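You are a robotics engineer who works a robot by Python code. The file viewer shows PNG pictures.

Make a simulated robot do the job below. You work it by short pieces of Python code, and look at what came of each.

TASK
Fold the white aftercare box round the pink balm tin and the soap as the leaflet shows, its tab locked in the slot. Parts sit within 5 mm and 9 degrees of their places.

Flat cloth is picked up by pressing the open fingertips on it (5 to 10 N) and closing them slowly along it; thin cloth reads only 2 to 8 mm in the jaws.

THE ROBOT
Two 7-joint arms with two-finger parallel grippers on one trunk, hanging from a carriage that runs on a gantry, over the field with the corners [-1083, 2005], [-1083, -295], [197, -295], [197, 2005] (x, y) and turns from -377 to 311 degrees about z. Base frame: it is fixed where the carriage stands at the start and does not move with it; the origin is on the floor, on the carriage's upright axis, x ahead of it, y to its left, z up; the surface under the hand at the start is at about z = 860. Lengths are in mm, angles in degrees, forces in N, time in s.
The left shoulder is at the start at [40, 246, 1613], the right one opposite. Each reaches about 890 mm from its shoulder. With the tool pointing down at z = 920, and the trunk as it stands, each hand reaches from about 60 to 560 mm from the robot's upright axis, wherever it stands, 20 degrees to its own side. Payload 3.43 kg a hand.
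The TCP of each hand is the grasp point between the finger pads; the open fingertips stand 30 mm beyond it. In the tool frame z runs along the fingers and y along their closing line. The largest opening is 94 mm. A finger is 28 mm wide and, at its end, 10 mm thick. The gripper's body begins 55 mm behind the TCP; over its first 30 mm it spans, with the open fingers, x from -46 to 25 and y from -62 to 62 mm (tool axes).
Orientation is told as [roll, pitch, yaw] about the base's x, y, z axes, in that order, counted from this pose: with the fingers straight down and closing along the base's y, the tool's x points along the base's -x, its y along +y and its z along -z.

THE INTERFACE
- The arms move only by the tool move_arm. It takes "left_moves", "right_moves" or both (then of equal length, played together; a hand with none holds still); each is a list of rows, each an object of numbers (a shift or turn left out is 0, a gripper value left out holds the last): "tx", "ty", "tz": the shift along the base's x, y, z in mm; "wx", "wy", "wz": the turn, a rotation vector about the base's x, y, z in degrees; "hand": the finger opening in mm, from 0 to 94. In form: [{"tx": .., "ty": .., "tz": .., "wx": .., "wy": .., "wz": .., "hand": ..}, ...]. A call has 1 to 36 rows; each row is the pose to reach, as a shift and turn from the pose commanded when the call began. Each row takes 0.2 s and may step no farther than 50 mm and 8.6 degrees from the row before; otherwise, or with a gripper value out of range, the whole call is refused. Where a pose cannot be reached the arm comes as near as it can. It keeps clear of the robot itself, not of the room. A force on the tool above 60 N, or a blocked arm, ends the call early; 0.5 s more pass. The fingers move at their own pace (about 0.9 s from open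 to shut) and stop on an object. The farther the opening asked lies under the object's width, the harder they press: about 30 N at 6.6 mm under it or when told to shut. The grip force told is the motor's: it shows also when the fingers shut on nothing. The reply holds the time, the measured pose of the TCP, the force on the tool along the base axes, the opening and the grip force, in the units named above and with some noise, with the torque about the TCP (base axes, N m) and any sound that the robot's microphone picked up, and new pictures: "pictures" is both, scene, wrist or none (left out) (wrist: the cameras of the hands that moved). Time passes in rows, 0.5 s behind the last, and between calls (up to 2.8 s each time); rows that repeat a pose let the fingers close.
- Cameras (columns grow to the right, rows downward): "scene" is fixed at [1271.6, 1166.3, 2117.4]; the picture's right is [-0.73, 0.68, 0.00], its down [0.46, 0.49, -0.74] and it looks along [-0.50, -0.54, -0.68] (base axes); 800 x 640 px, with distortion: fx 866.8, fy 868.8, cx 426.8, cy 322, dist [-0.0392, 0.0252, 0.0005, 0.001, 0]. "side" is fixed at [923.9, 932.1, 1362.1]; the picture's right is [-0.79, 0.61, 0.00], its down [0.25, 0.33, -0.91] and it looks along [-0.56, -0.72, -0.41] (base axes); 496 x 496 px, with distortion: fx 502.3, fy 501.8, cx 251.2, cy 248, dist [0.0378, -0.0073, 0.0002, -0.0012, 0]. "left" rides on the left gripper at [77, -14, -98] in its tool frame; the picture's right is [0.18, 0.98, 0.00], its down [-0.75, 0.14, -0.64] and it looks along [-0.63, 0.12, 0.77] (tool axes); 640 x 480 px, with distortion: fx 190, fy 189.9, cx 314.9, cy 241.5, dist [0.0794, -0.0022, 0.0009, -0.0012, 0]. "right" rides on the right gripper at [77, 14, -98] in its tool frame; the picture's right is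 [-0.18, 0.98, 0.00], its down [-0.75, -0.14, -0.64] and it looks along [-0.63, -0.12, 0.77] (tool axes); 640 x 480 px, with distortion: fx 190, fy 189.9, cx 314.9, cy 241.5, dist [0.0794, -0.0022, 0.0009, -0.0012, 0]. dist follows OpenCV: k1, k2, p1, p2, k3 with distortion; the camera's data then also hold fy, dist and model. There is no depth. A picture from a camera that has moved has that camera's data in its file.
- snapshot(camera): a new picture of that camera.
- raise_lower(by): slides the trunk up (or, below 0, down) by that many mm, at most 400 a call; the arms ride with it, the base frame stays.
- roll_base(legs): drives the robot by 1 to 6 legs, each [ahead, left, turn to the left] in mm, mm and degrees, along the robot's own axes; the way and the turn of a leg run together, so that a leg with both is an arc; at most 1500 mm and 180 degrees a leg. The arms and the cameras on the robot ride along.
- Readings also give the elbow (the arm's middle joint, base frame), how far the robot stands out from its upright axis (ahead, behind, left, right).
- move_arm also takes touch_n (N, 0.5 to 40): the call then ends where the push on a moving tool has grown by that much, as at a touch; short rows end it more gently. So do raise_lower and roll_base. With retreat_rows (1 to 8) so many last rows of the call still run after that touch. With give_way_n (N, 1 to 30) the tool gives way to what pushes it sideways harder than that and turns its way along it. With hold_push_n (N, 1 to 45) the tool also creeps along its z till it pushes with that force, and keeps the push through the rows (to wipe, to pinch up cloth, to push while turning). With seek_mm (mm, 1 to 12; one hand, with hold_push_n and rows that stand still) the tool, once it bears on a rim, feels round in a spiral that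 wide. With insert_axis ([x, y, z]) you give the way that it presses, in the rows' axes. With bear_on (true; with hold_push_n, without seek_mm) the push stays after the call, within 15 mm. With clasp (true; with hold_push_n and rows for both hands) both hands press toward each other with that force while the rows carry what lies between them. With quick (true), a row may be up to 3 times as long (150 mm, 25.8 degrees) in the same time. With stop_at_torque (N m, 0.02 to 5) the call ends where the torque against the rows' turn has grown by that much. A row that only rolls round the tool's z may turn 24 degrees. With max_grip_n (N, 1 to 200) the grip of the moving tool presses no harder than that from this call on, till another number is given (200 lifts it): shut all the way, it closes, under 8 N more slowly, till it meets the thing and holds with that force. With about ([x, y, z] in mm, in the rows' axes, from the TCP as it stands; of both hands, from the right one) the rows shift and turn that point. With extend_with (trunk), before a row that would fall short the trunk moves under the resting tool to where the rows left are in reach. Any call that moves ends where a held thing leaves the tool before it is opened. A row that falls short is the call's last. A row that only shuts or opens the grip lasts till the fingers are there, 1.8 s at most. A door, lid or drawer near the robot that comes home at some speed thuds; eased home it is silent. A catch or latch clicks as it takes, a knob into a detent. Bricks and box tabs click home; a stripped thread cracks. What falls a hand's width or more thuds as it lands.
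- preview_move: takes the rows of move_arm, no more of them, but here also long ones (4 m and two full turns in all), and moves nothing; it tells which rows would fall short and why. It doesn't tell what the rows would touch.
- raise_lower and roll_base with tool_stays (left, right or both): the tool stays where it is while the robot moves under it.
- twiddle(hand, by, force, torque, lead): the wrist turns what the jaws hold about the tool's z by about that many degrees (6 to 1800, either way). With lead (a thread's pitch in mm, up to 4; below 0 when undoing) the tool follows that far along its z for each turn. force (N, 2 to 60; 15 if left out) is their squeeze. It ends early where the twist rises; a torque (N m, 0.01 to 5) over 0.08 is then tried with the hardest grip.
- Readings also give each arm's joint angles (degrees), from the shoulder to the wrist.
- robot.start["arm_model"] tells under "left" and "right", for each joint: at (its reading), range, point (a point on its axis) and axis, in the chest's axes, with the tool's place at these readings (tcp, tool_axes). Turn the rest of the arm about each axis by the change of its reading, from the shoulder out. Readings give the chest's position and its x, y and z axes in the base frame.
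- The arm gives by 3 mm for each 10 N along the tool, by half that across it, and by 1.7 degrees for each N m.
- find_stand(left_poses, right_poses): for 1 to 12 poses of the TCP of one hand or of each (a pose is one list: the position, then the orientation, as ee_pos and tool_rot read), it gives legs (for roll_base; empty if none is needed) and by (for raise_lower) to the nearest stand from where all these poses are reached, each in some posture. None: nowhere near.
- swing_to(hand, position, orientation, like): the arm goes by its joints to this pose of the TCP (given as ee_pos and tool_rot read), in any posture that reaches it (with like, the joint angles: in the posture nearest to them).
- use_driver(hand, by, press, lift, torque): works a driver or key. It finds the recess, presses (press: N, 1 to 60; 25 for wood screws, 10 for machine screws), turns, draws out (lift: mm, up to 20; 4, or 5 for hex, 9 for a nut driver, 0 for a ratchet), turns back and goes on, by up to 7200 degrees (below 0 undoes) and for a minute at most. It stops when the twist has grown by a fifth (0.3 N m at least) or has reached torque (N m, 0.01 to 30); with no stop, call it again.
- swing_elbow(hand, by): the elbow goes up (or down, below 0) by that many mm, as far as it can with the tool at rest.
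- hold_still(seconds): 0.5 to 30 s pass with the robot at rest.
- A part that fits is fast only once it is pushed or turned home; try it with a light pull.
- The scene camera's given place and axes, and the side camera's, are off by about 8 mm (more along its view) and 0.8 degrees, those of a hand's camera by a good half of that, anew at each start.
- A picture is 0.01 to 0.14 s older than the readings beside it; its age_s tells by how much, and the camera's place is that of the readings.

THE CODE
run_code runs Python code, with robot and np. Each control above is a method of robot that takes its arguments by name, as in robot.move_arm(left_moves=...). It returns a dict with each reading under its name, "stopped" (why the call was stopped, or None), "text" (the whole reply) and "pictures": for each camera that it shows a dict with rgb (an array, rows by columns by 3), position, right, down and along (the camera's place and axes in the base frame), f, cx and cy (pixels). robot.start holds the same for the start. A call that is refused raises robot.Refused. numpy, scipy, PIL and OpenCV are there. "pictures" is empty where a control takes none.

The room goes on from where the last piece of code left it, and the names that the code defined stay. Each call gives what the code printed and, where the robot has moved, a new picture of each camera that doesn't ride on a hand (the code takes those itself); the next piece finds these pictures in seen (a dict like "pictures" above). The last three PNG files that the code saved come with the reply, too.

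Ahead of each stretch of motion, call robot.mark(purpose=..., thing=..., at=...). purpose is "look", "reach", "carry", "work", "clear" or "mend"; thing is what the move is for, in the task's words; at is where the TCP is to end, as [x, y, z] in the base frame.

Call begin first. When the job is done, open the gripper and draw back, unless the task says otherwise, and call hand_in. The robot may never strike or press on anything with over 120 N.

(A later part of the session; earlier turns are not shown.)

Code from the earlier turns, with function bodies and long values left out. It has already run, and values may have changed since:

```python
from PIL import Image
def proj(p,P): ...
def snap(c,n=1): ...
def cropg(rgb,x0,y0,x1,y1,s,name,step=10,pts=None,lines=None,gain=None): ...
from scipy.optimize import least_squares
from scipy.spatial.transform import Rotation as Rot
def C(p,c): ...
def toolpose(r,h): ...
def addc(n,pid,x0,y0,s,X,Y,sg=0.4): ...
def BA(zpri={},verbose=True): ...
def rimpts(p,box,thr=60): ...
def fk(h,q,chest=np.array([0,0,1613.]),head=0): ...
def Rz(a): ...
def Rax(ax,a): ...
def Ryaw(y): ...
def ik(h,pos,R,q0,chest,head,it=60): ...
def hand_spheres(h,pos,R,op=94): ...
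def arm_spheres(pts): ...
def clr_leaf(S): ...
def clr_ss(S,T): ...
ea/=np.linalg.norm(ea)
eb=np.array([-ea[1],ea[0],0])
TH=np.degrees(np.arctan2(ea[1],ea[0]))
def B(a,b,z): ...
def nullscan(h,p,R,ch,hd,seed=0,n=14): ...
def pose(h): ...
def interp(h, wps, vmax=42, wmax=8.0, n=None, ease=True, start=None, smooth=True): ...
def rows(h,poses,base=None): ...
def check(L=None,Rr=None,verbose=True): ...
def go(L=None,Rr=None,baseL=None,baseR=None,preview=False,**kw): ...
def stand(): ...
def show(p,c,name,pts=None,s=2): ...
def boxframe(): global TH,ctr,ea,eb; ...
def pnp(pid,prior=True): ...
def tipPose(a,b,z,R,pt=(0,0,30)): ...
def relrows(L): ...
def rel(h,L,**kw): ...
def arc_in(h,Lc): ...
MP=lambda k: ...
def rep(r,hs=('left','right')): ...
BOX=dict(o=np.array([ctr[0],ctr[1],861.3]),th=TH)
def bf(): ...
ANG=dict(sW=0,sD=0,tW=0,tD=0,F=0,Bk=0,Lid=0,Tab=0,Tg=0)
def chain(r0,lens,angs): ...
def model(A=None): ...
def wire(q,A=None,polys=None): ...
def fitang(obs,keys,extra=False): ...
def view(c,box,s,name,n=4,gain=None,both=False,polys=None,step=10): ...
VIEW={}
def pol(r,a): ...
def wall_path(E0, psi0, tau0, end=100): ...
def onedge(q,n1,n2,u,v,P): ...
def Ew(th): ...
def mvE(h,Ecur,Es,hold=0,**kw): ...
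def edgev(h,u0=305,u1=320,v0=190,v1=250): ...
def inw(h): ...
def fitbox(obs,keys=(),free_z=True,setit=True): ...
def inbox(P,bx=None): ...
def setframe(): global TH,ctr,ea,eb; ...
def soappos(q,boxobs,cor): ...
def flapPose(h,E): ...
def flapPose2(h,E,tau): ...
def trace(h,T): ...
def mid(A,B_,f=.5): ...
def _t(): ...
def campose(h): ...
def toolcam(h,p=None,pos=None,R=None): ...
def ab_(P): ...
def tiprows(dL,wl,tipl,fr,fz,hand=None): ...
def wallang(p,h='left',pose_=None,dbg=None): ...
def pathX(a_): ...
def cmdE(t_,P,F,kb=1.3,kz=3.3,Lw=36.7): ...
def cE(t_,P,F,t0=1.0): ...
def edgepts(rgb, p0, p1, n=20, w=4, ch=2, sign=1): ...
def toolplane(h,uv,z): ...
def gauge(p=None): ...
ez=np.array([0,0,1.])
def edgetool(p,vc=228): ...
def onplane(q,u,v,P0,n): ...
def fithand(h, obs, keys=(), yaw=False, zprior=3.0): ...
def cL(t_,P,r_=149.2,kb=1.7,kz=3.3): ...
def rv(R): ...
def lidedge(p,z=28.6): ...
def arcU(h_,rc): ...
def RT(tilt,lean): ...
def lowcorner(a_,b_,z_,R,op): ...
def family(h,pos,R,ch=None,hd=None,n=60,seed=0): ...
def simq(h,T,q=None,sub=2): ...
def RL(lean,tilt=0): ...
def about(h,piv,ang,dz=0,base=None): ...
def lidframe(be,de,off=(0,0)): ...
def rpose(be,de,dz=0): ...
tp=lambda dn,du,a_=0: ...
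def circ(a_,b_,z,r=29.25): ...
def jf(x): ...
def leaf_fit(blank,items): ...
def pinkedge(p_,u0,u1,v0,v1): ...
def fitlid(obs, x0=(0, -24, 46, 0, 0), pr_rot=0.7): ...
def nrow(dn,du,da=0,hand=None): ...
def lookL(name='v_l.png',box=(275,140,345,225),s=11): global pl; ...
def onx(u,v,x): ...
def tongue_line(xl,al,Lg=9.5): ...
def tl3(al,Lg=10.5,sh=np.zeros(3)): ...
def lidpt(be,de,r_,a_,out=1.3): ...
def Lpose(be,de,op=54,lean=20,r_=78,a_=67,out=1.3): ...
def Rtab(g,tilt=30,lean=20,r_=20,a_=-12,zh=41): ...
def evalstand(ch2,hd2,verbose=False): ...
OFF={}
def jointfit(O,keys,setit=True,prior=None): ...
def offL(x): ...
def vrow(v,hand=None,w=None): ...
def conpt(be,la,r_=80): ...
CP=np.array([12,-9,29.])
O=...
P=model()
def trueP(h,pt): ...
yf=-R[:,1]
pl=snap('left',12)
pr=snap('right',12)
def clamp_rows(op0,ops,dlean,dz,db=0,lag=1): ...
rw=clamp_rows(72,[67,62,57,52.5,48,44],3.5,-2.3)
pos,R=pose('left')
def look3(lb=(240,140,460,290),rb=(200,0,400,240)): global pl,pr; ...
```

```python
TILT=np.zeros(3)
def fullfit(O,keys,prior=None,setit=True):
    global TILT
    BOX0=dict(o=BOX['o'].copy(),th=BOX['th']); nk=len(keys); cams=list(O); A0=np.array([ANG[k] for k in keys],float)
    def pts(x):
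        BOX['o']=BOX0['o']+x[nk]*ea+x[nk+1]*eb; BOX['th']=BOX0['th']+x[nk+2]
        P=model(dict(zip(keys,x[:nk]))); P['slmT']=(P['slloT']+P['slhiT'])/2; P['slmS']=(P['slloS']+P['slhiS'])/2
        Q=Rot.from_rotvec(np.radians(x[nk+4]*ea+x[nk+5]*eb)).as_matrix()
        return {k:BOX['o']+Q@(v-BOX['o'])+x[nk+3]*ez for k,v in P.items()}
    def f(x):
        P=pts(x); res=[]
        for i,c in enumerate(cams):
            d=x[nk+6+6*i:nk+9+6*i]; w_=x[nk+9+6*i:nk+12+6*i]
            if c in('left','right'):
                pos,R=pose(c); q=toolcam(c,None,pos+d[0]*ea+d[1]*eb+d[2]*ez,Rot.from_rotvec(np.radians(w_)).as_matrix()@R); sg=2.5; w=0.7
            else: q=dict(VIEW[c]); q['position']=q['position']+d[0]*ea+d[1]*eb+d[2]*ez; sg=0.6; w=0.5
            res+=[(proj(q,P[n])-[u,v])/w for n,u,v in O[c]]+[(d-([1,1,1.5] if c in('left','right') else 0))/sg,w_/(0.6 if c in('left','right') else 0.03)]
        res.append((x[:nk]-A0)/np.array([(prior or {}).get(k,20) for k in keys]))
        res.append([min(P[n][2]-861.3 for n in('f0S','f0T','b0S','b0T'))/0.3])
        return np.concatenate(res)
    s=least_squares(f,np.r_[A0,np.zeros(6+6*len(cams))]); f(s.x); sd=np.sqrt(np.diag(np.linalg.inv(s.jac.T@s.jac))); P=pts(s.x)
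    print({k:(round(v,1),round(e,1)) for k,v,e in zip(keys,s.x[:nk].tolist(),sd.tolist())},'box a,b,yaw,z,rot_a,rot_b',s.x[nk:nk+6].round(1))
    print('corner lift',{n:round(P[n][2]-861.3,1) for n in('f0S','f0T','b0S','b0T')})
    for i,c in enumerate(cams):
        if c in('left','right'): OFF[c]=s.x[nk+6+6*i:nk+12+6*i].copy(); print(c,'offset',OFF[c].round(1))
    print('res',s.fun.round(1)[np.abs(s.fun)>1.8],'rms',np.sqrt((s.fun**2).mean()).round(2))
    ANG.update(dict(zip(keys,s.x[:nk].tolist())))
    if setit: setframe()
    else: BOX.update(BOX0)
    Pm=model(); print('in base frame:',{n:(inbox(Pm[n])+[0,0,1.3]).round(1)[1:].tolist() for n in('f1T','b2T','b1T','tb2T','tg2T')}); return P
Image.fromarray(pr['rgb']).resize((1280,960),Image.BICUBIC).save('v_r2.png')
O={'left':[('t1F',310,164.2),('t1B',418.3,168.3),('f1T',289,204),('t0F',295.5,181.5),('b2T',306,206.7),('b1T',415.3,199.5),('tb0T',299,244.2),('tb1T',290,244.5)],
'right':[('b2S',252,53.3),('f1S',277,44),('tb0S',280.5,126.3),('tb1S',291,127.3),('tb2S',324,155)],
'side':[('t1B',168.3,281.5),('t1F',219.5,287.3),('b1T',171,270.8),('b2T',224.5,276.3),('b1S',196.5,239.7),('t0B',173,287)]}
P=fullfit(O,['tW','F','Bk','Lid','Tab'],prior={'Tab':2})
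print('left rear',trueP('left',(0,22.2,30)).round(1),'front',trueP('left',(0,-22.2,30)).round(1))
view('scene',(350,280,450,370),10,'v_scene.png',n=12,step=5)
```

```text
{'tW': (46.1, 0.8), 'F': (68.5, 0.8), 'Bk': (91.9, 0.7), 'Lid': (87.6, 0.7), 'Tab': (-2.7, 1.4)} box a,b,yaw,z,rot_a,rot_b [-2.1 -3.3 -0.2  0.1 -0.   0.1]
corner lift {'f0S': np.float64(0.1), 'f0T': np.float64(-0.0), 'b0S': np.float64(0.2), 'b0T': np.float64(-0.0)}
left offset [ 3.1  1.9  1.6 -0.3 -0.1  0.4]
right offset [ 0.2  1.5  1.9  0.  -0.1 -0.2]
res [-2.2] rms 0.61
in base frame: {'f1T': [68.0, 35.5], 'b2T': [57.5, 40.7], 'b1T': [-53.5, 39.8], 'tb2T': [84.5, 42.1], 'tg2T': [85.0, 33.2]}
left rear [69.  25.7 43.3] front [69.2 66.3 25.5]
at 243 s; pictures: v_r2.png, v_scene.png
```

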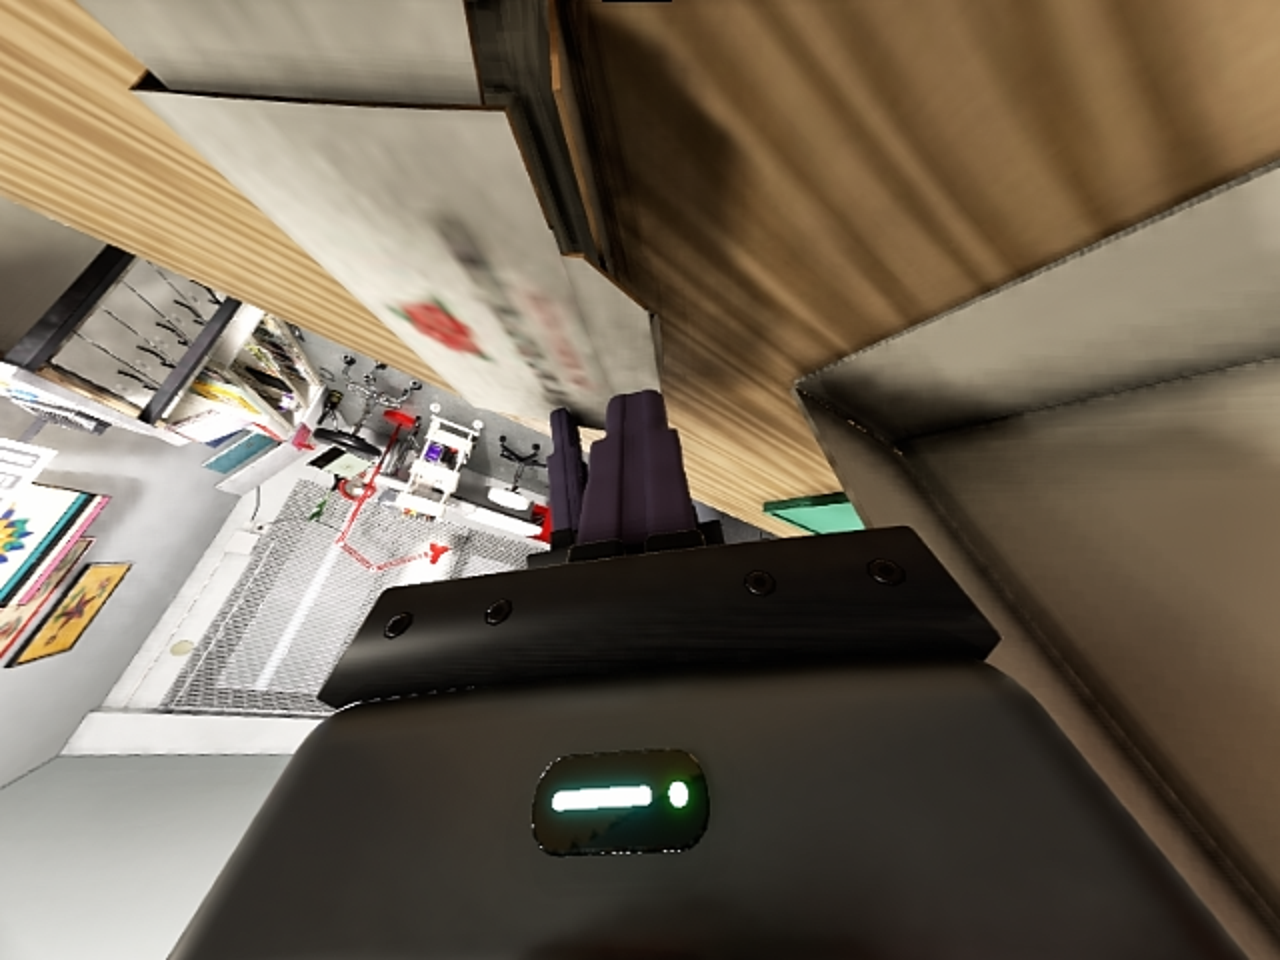

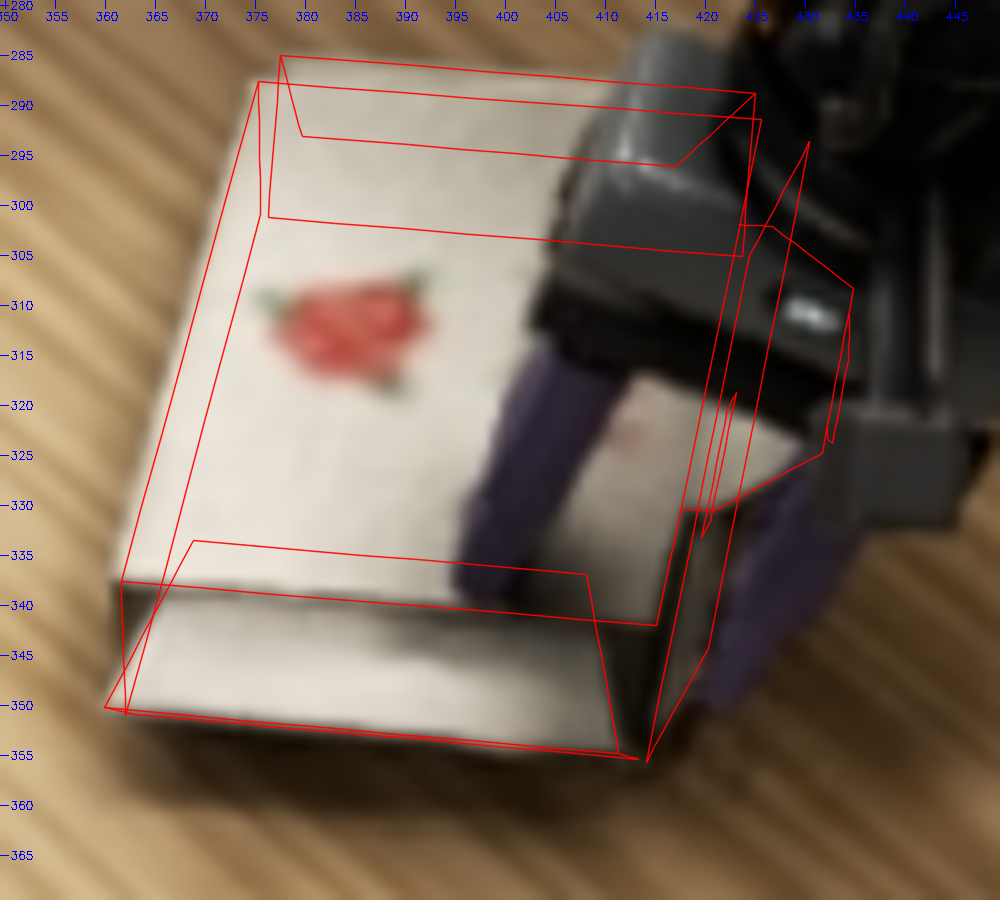

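```python
rw=clamp_rows(44,[40.3,36.6,33],1.5,0.3)
r=rel('left',rw)
ANG.update(F=85,Bk=96,Lid=83.5)
look3(lb=(250,150,430,290),rb=(200,0,400,200))
```

```text
t 244.8 stopped: None
 left: pos[425.6 195.7 920.9] rot[25.2, -0.4, -141.2] tip_abz[66.  38.7 33.8] F_abz[-0.21  0.69 -0.4 ] T[-0.01, 0.0, -0.01] open 32.6 grip 0.7 q[4, 26, -69, 81, -5, -34, -64]
 right: pos[335.2 174.3 956.7] rot[-22.9, -28.0, 50.2] tip_abz[-2.  83.6 72.3] F_abz[-0.92 -0.02 -0.1 ] T[-0.02, 0.01, 0.01] open 0.0 grip 22.6 q[-20, 5, -67, 76, 52, -26, -20]
at 245 s; pictures: scene, side, v_l.png, v_r.png, v_side.png
```

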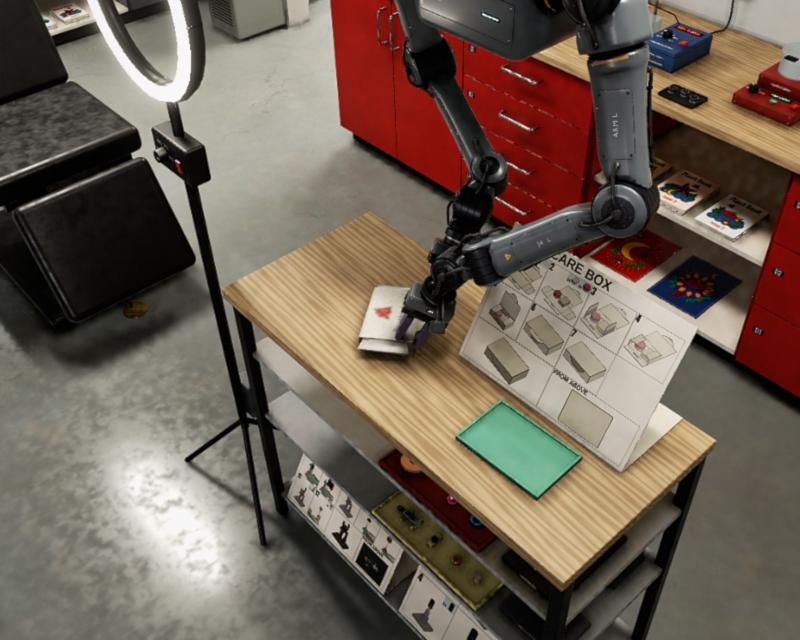

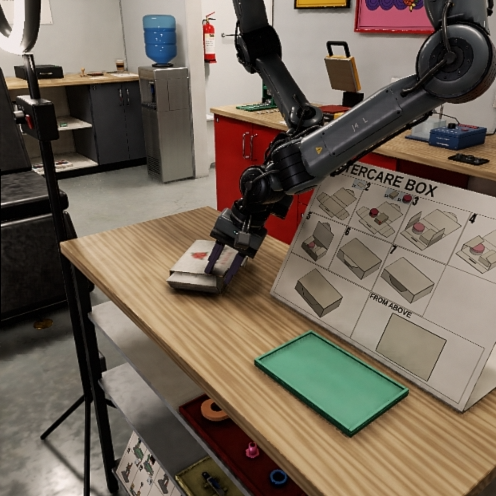

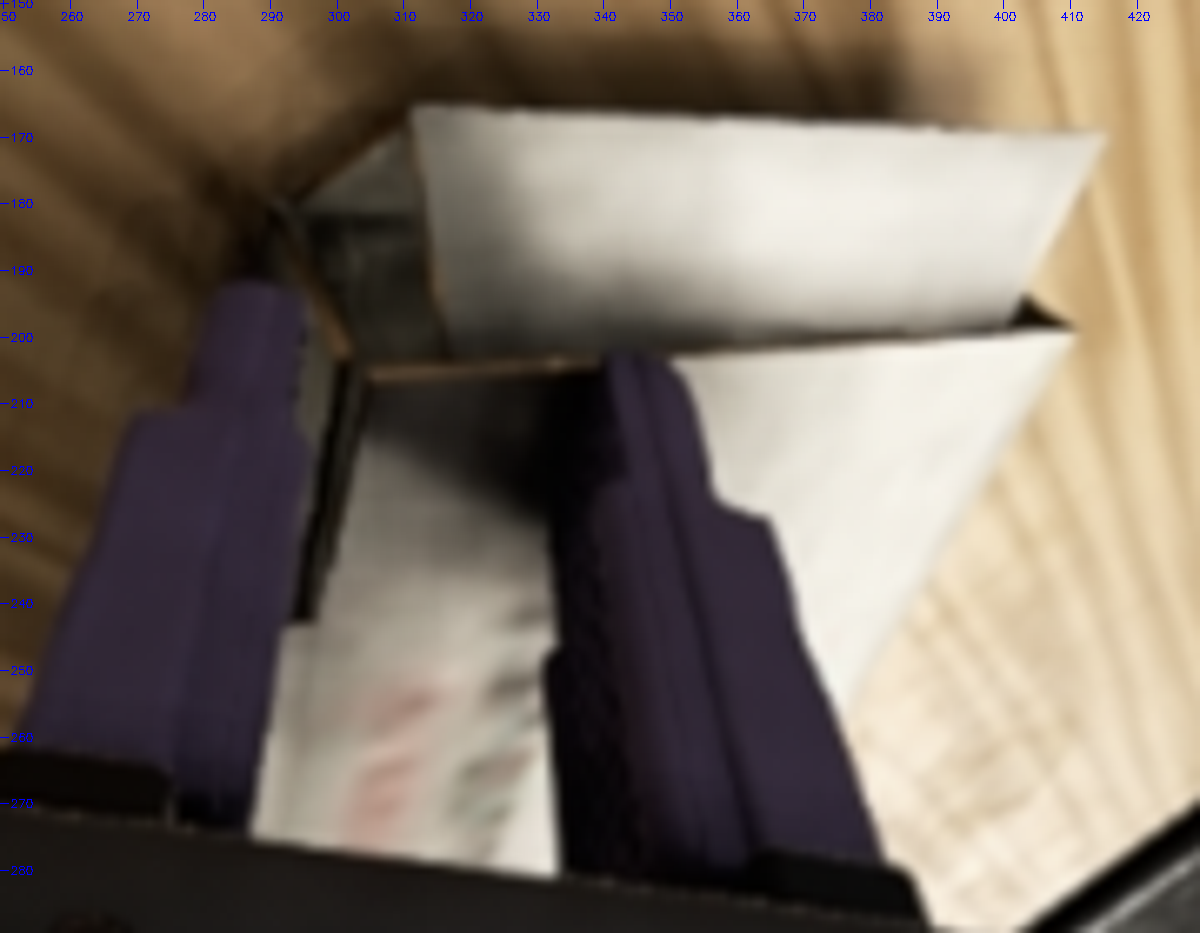

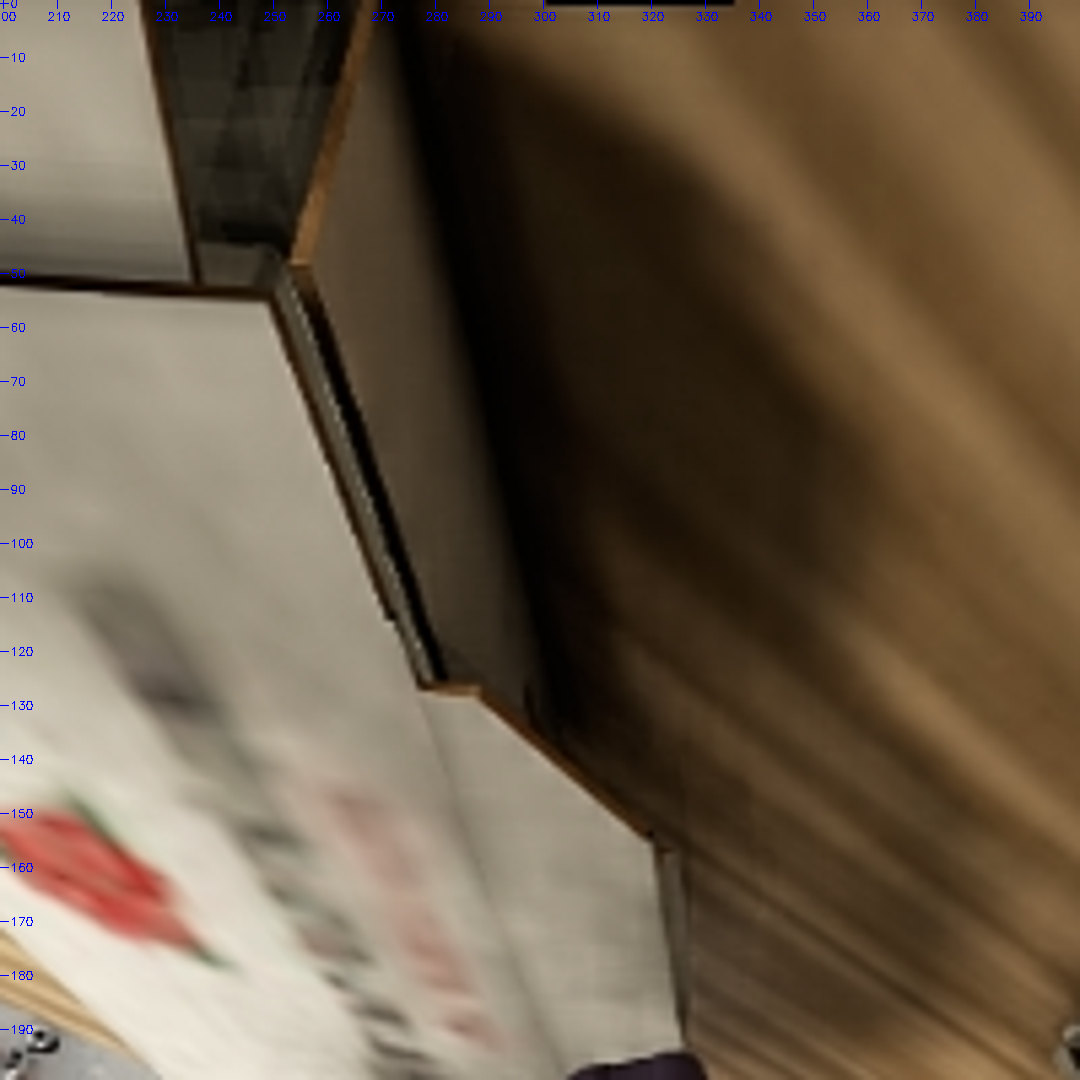

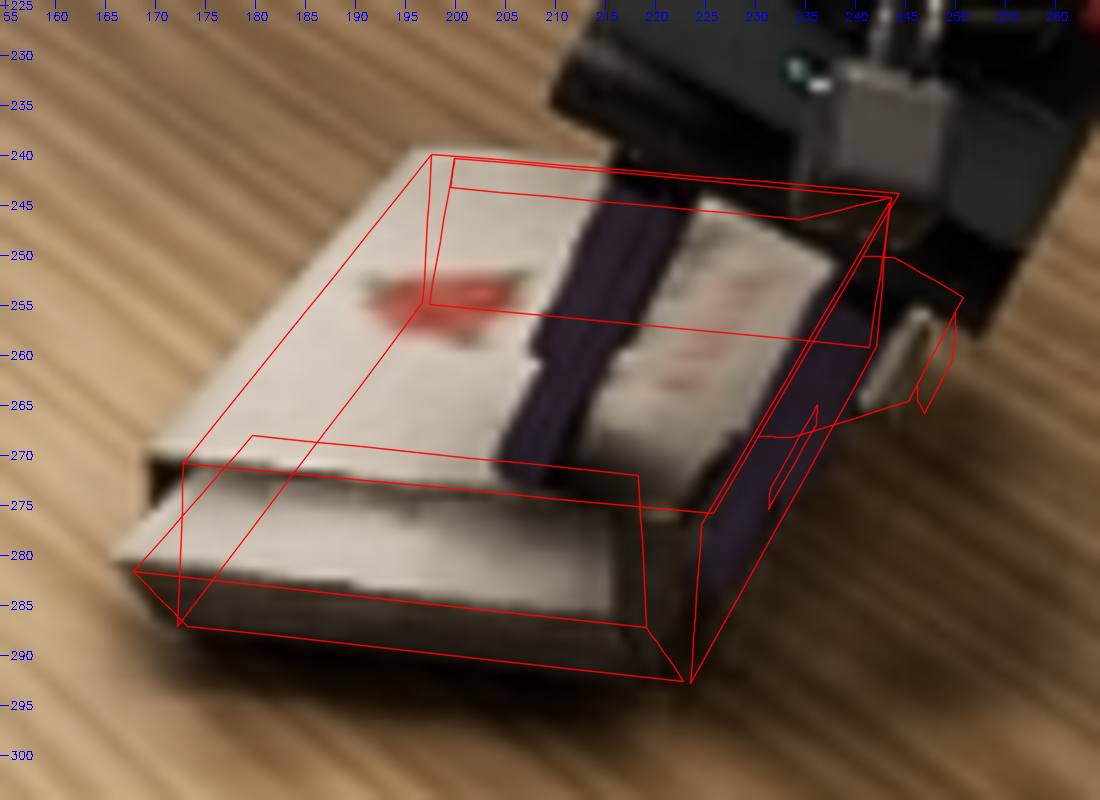

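```python
O={'left':[('t1F',311.2,165.4),('t1B',415.1,169.5),('f1T',301,203.3),('f0T',291.5,181),('t0F',295,181),('b2T',304.5,205.8),('b1T',410.3,198.5),('tb0T',296.5,243)],
'right':[('b2S',249.5,54.3),('f1S',255,48.3),('tb0S',277,126.5),('tb1S',288,127.3),('tb2S',320.7,154.7)],
'side':[('t1B',165.6,280),('t1F',215.8,286.3),('b1T',169.3,270),('b2T',222.8,276.3),('b1S',196,239.3)]}
P=fullfit(O,['tW','F','Bk','Lid','Tab'],prior={'Tab':2})
print('left rear',trueP('left',(0,16.3,30)).round(1),'front',trueP('left',(0,-16.3,30)).round(1),'right cp',trueP('right',CP).round(1),TH)
pr=snap('right',24)
Image.fromarray(np.hstack([cropg(pr['rgb'],235,30,285,80,14,None,step=5,gain=(0,160)),cropg(pr['rgb'],270,110,320,160,14,None,step=5,gain=(0,80))])).save('v_r.png')
Image.fromarray(cropg(pl['rgb'],280,170,330,220,16,None,step=5,gain=(0,140))).save('v_l.png')
```

```text
{'tW': (48.3, 0.7), 'F': (80.2, 0.8), 'Bk': (94.9, 0.7), 'Lid': (84.5, 0.8), 'Tab': (-2.2, 1.4)} box a,b,yaw,z,rot_a,rot_b [-0.6 -5.  -1.   0.4 -0.3  0.1]
corner lift {'f0S': np.float64(0.3), 'f0T': np.float64(-0.1), 'b0S': np.float64(0.8), 'b0T': np.float64(0.4)}
left offset [ 3.1  2.3  2.2 -0.1 -0.3  0.3]
right offset [ 0.3  1.9  2.8  0.1 -0.  -0. ]
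res [-2.] rms 0.56
in base frame: {'f1T': [60.9, 37.5], 'b2T': [59.5, 40.9], 'b1T': [-51.5, 39.7], 'tb2T': [86.4, 42.2], 'tg2T': [86.9, 33.2]}
left rear [69.2 32.4 43. ] front [68.9 61.8 29. ] right cp [-13.5  80.1  73.4] 38.5951576192165
at 245 s; pictures: v_r.png, v_l.png
```

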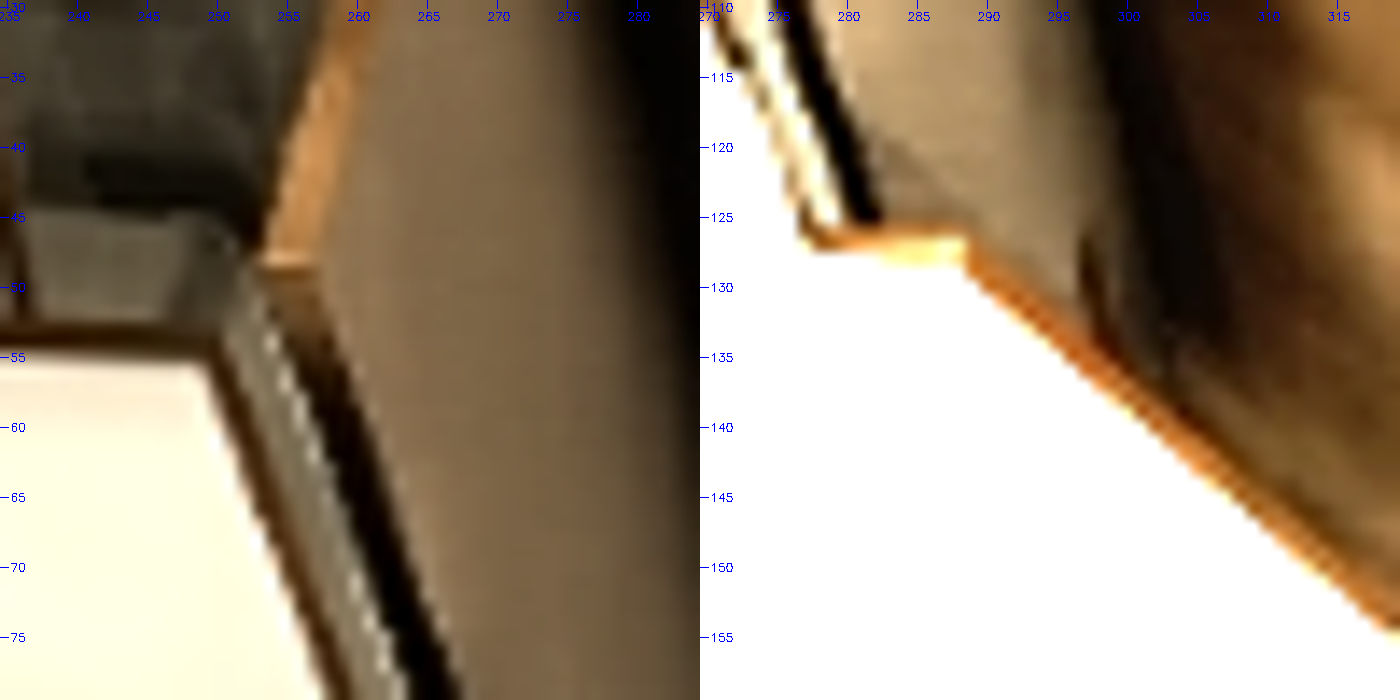

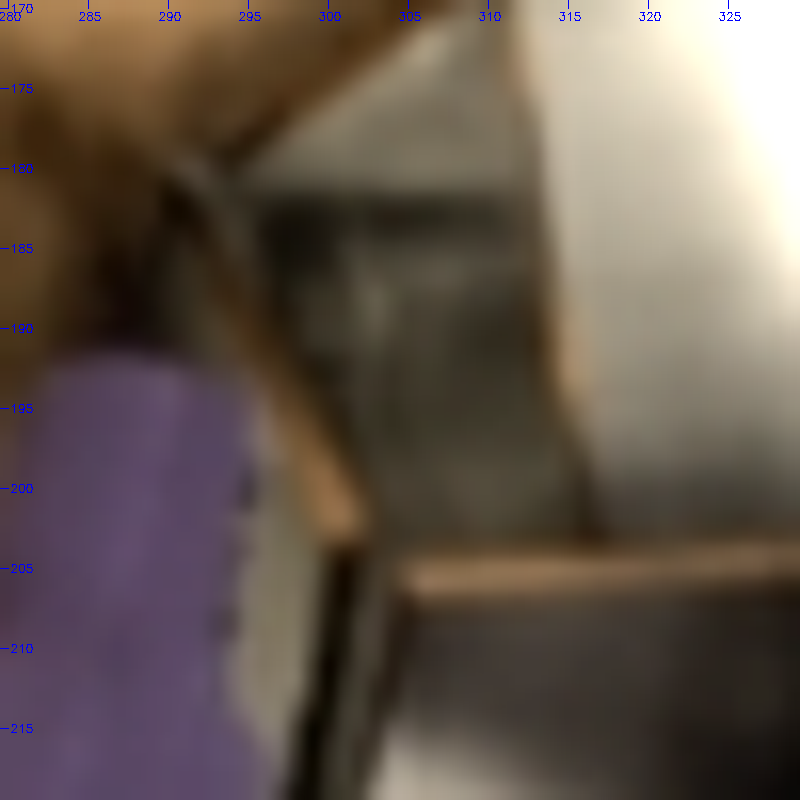

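```python
RW=RT(30,28); CC=np.array([10.5,-7,27.]); OFFR=np.array([0.3,1.9,1.2])
def Rc(b_,z_,a_=-12,R=None):
    R=RW if R is None else R; return (tipPose(a_-OFFR[0],b_-OFFR[1],z_-OFFR[2],R,CC),R,None)
pR,RR=pose('right'); print((inbox(pR+RR@CC)+[0,0,1.3]+OFFR).round(1))
Rr=[Rc(83.3,64,R=RT(30,23)),Rc(84,53,R=RT(30,27)),Rc(84,45.5),Rc(83.3,38.2),Rc(81.1,32.3),Rc(78.6,28.8),Rc(76.6,26.7)]
pL,RLc=pose('left'); L=[(pL-1.3*ez,RLc,None),(pL-2.6*ez,RLc,None)]
check(L,Rr+[Rc(62,20)]); trace('right',Rr[-1:]+[Rc(62,20)])
check(None,Rr[2:4])
```

```text
[-13.3  82.9  73.4]
rows 8 clear leafL/leafR/arms [44. 43. 24.] ikerr 0.1 margin 19 q {'left': [4.0, 26.0, -69.0, 81.0, -5.0, -34.0, -64.0], 'right': [-15.0, -3.0, -66.0, 53.0, 53.0, -16.0, -15.0]}
[-16, -4, -67, 53, 55, -16, -16] 0.1 [ 126.  -42. 1294.]
[-15, -3, -66, 53, 53, -16, -15] 0.0 [ 131.  -49. 1292.]
rows 2 clear leafL/leafR/arms [45. 44. 30.] ikerr 0.0 margin 19 q {'left': [4.0, 26.0, -69.0, 81.0, -5.0, -34.0, -64.0], 'right': [-17.0, -4.0, -68.0, 56.0, 56.0, -17.0, -18.0]}
at 245 s; pictures: none, as the robot has not moved
```

```python
robot.mark(purpose='work',thing='tab of the aftercare box',at=[float(v) for v in Rr[-1][0]])
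CMDR=Rr[-1][:2]
r=go(L,Rr)
ANG.update(Tab=48,Lid=85.5)
look3(lb=(250,150,430,290),rb=(190,70,370,250))
```

```text
t 246.6 stopped: None
 left: pos[426.7 195.7 919.7] rot[25.5, -0.1, -141.2] tip_abz[66.8 44.1 32.6] F_abz[0.56 0.7  3.7 ] T[-0.11, -0.07, -0.03] open 32.6 grip 0.2 q[4, 26, -69, 81, -5, -34, -65]
 right: pos[339.1 175.1 907.7] rot[-31.5, -26.2, 53.7] tip_abz[ 0.5 83.4 24.7] F_abz[-1.67  0.31  2.7 ] T[-0.05, 0.0, 0.0] open 0.0 grip 23.4 q[-16, -4, -66, 53, 55, -16, -16]
["left joints allow a turn about the tool's z of: [180.0, -150.0]", "right joints allow a turn about the tool's z of: [40.0, -290.0]"]
at 247 s; pictures: scene, side, v_l.png, v_r.png, v_side.png
```

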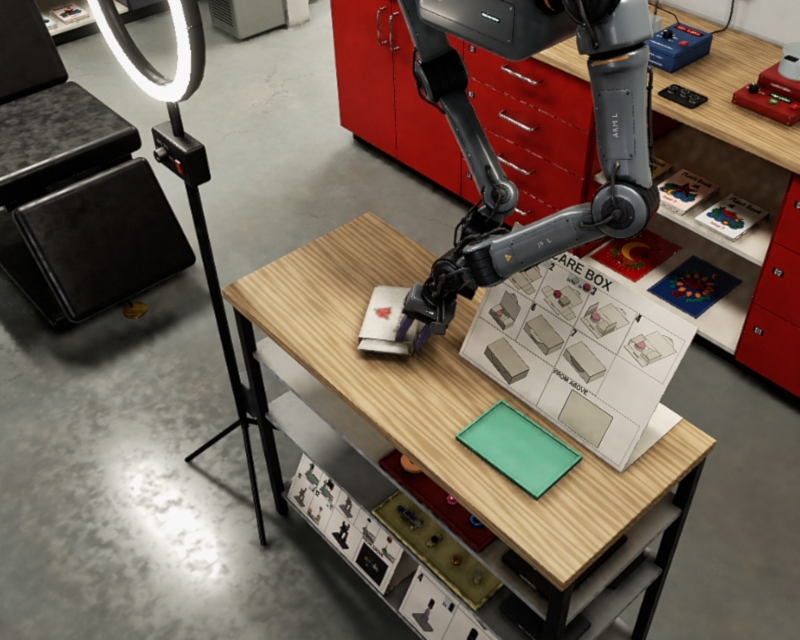

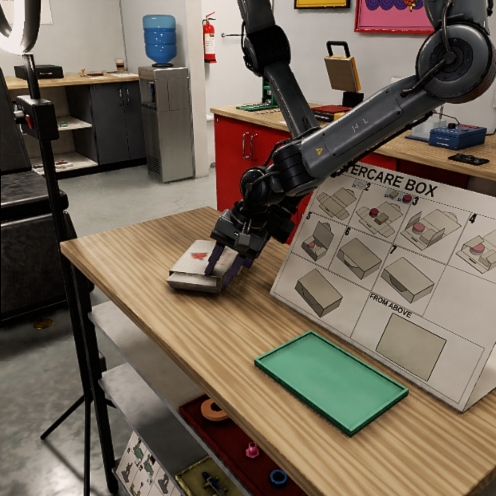

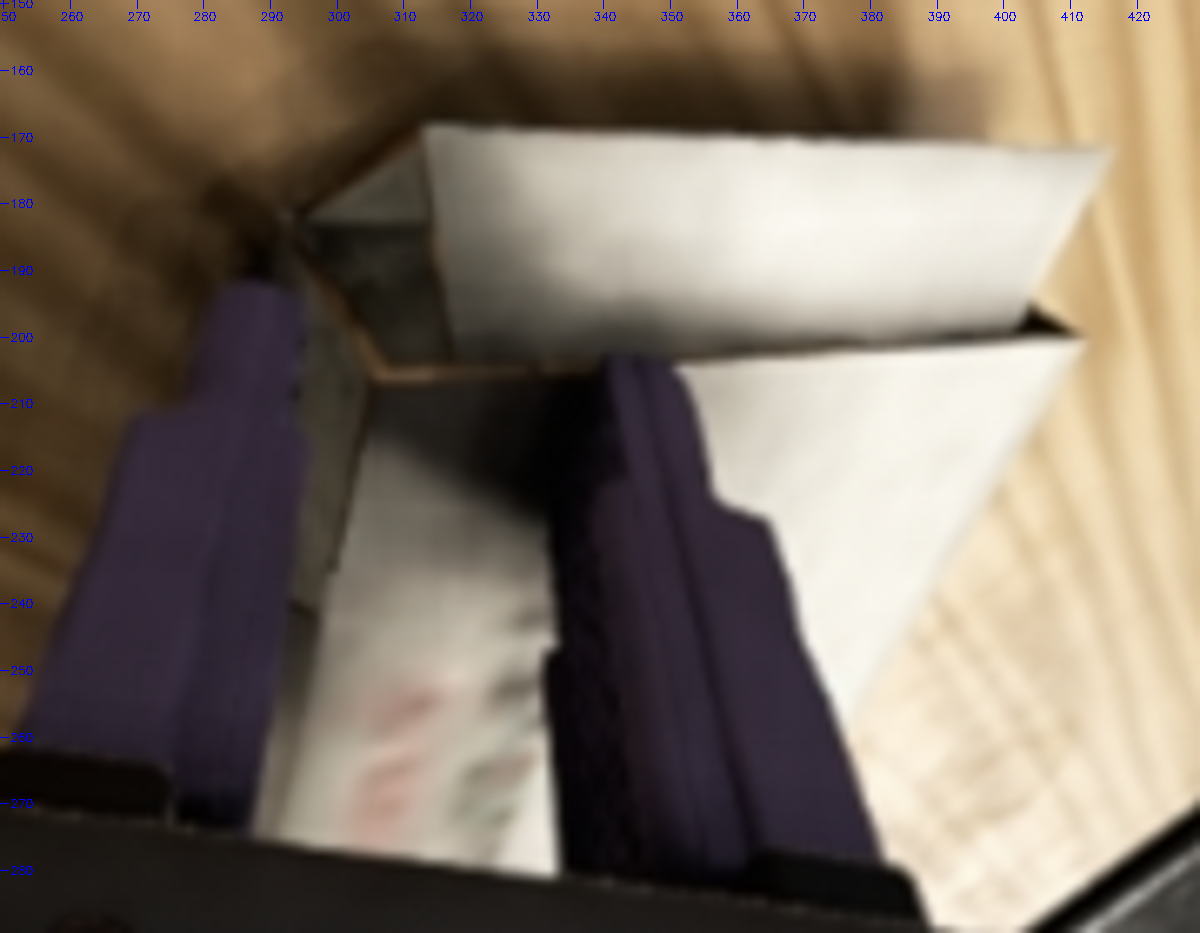

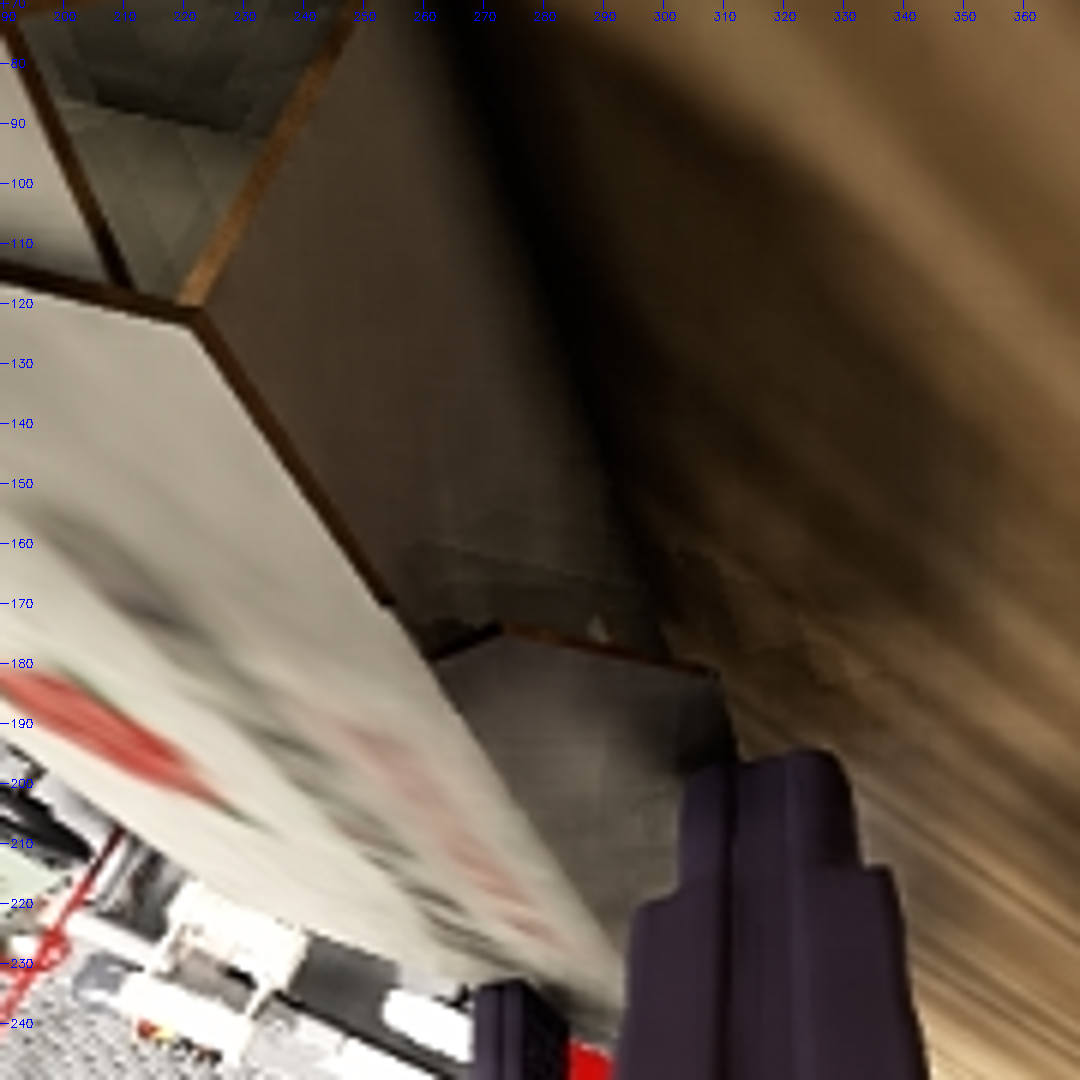

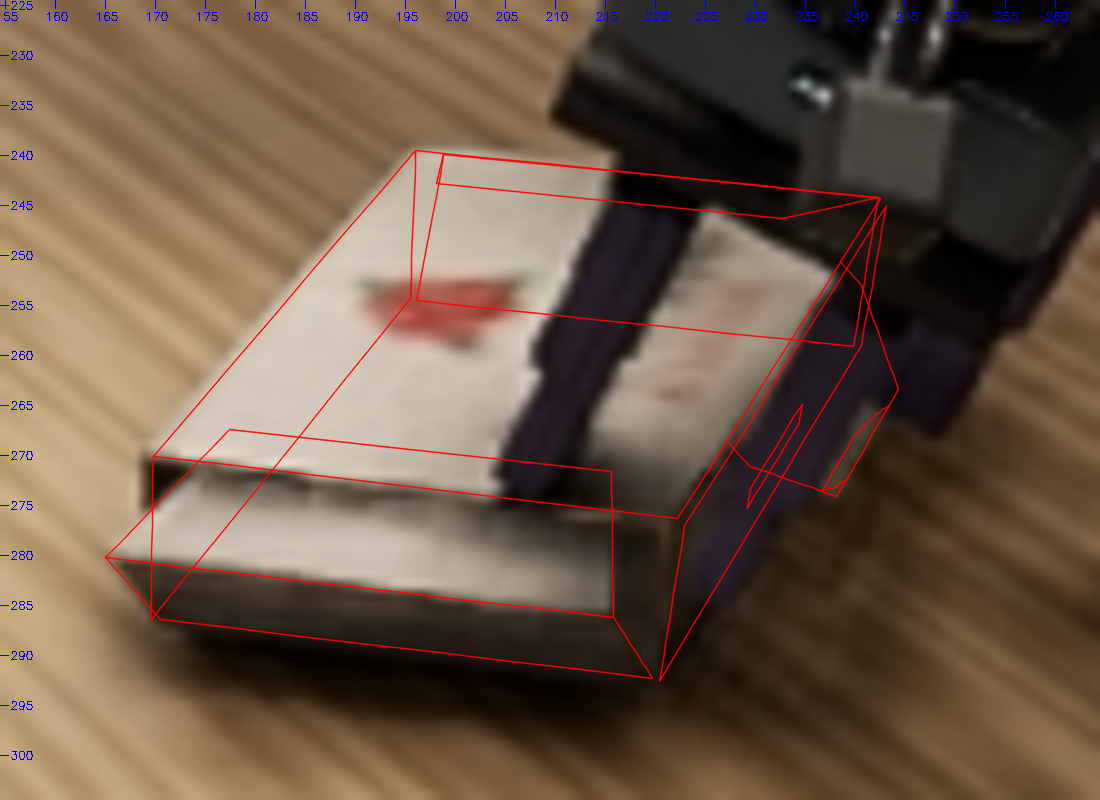

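```python
pr=snap('right',48)
Image.fromarray(cropg(pr['rgb'],250,155,320,200,20,None,step=5,gain=(0,90))).save('v_r.png')
Image.fromarray(cropg(pr['rgb'],170,20,290,135,9,None,step=10,gain=(0,130))).save('v_r2.png')
Image.fromarray(cropg(pr['rgb'],210,108,236,132,36,None,step=2,gain=(0,130))).save('v_r3.png')
```

```text
at 247 s; pictures: v_r.png, v_r2.png, v_r3.png
```

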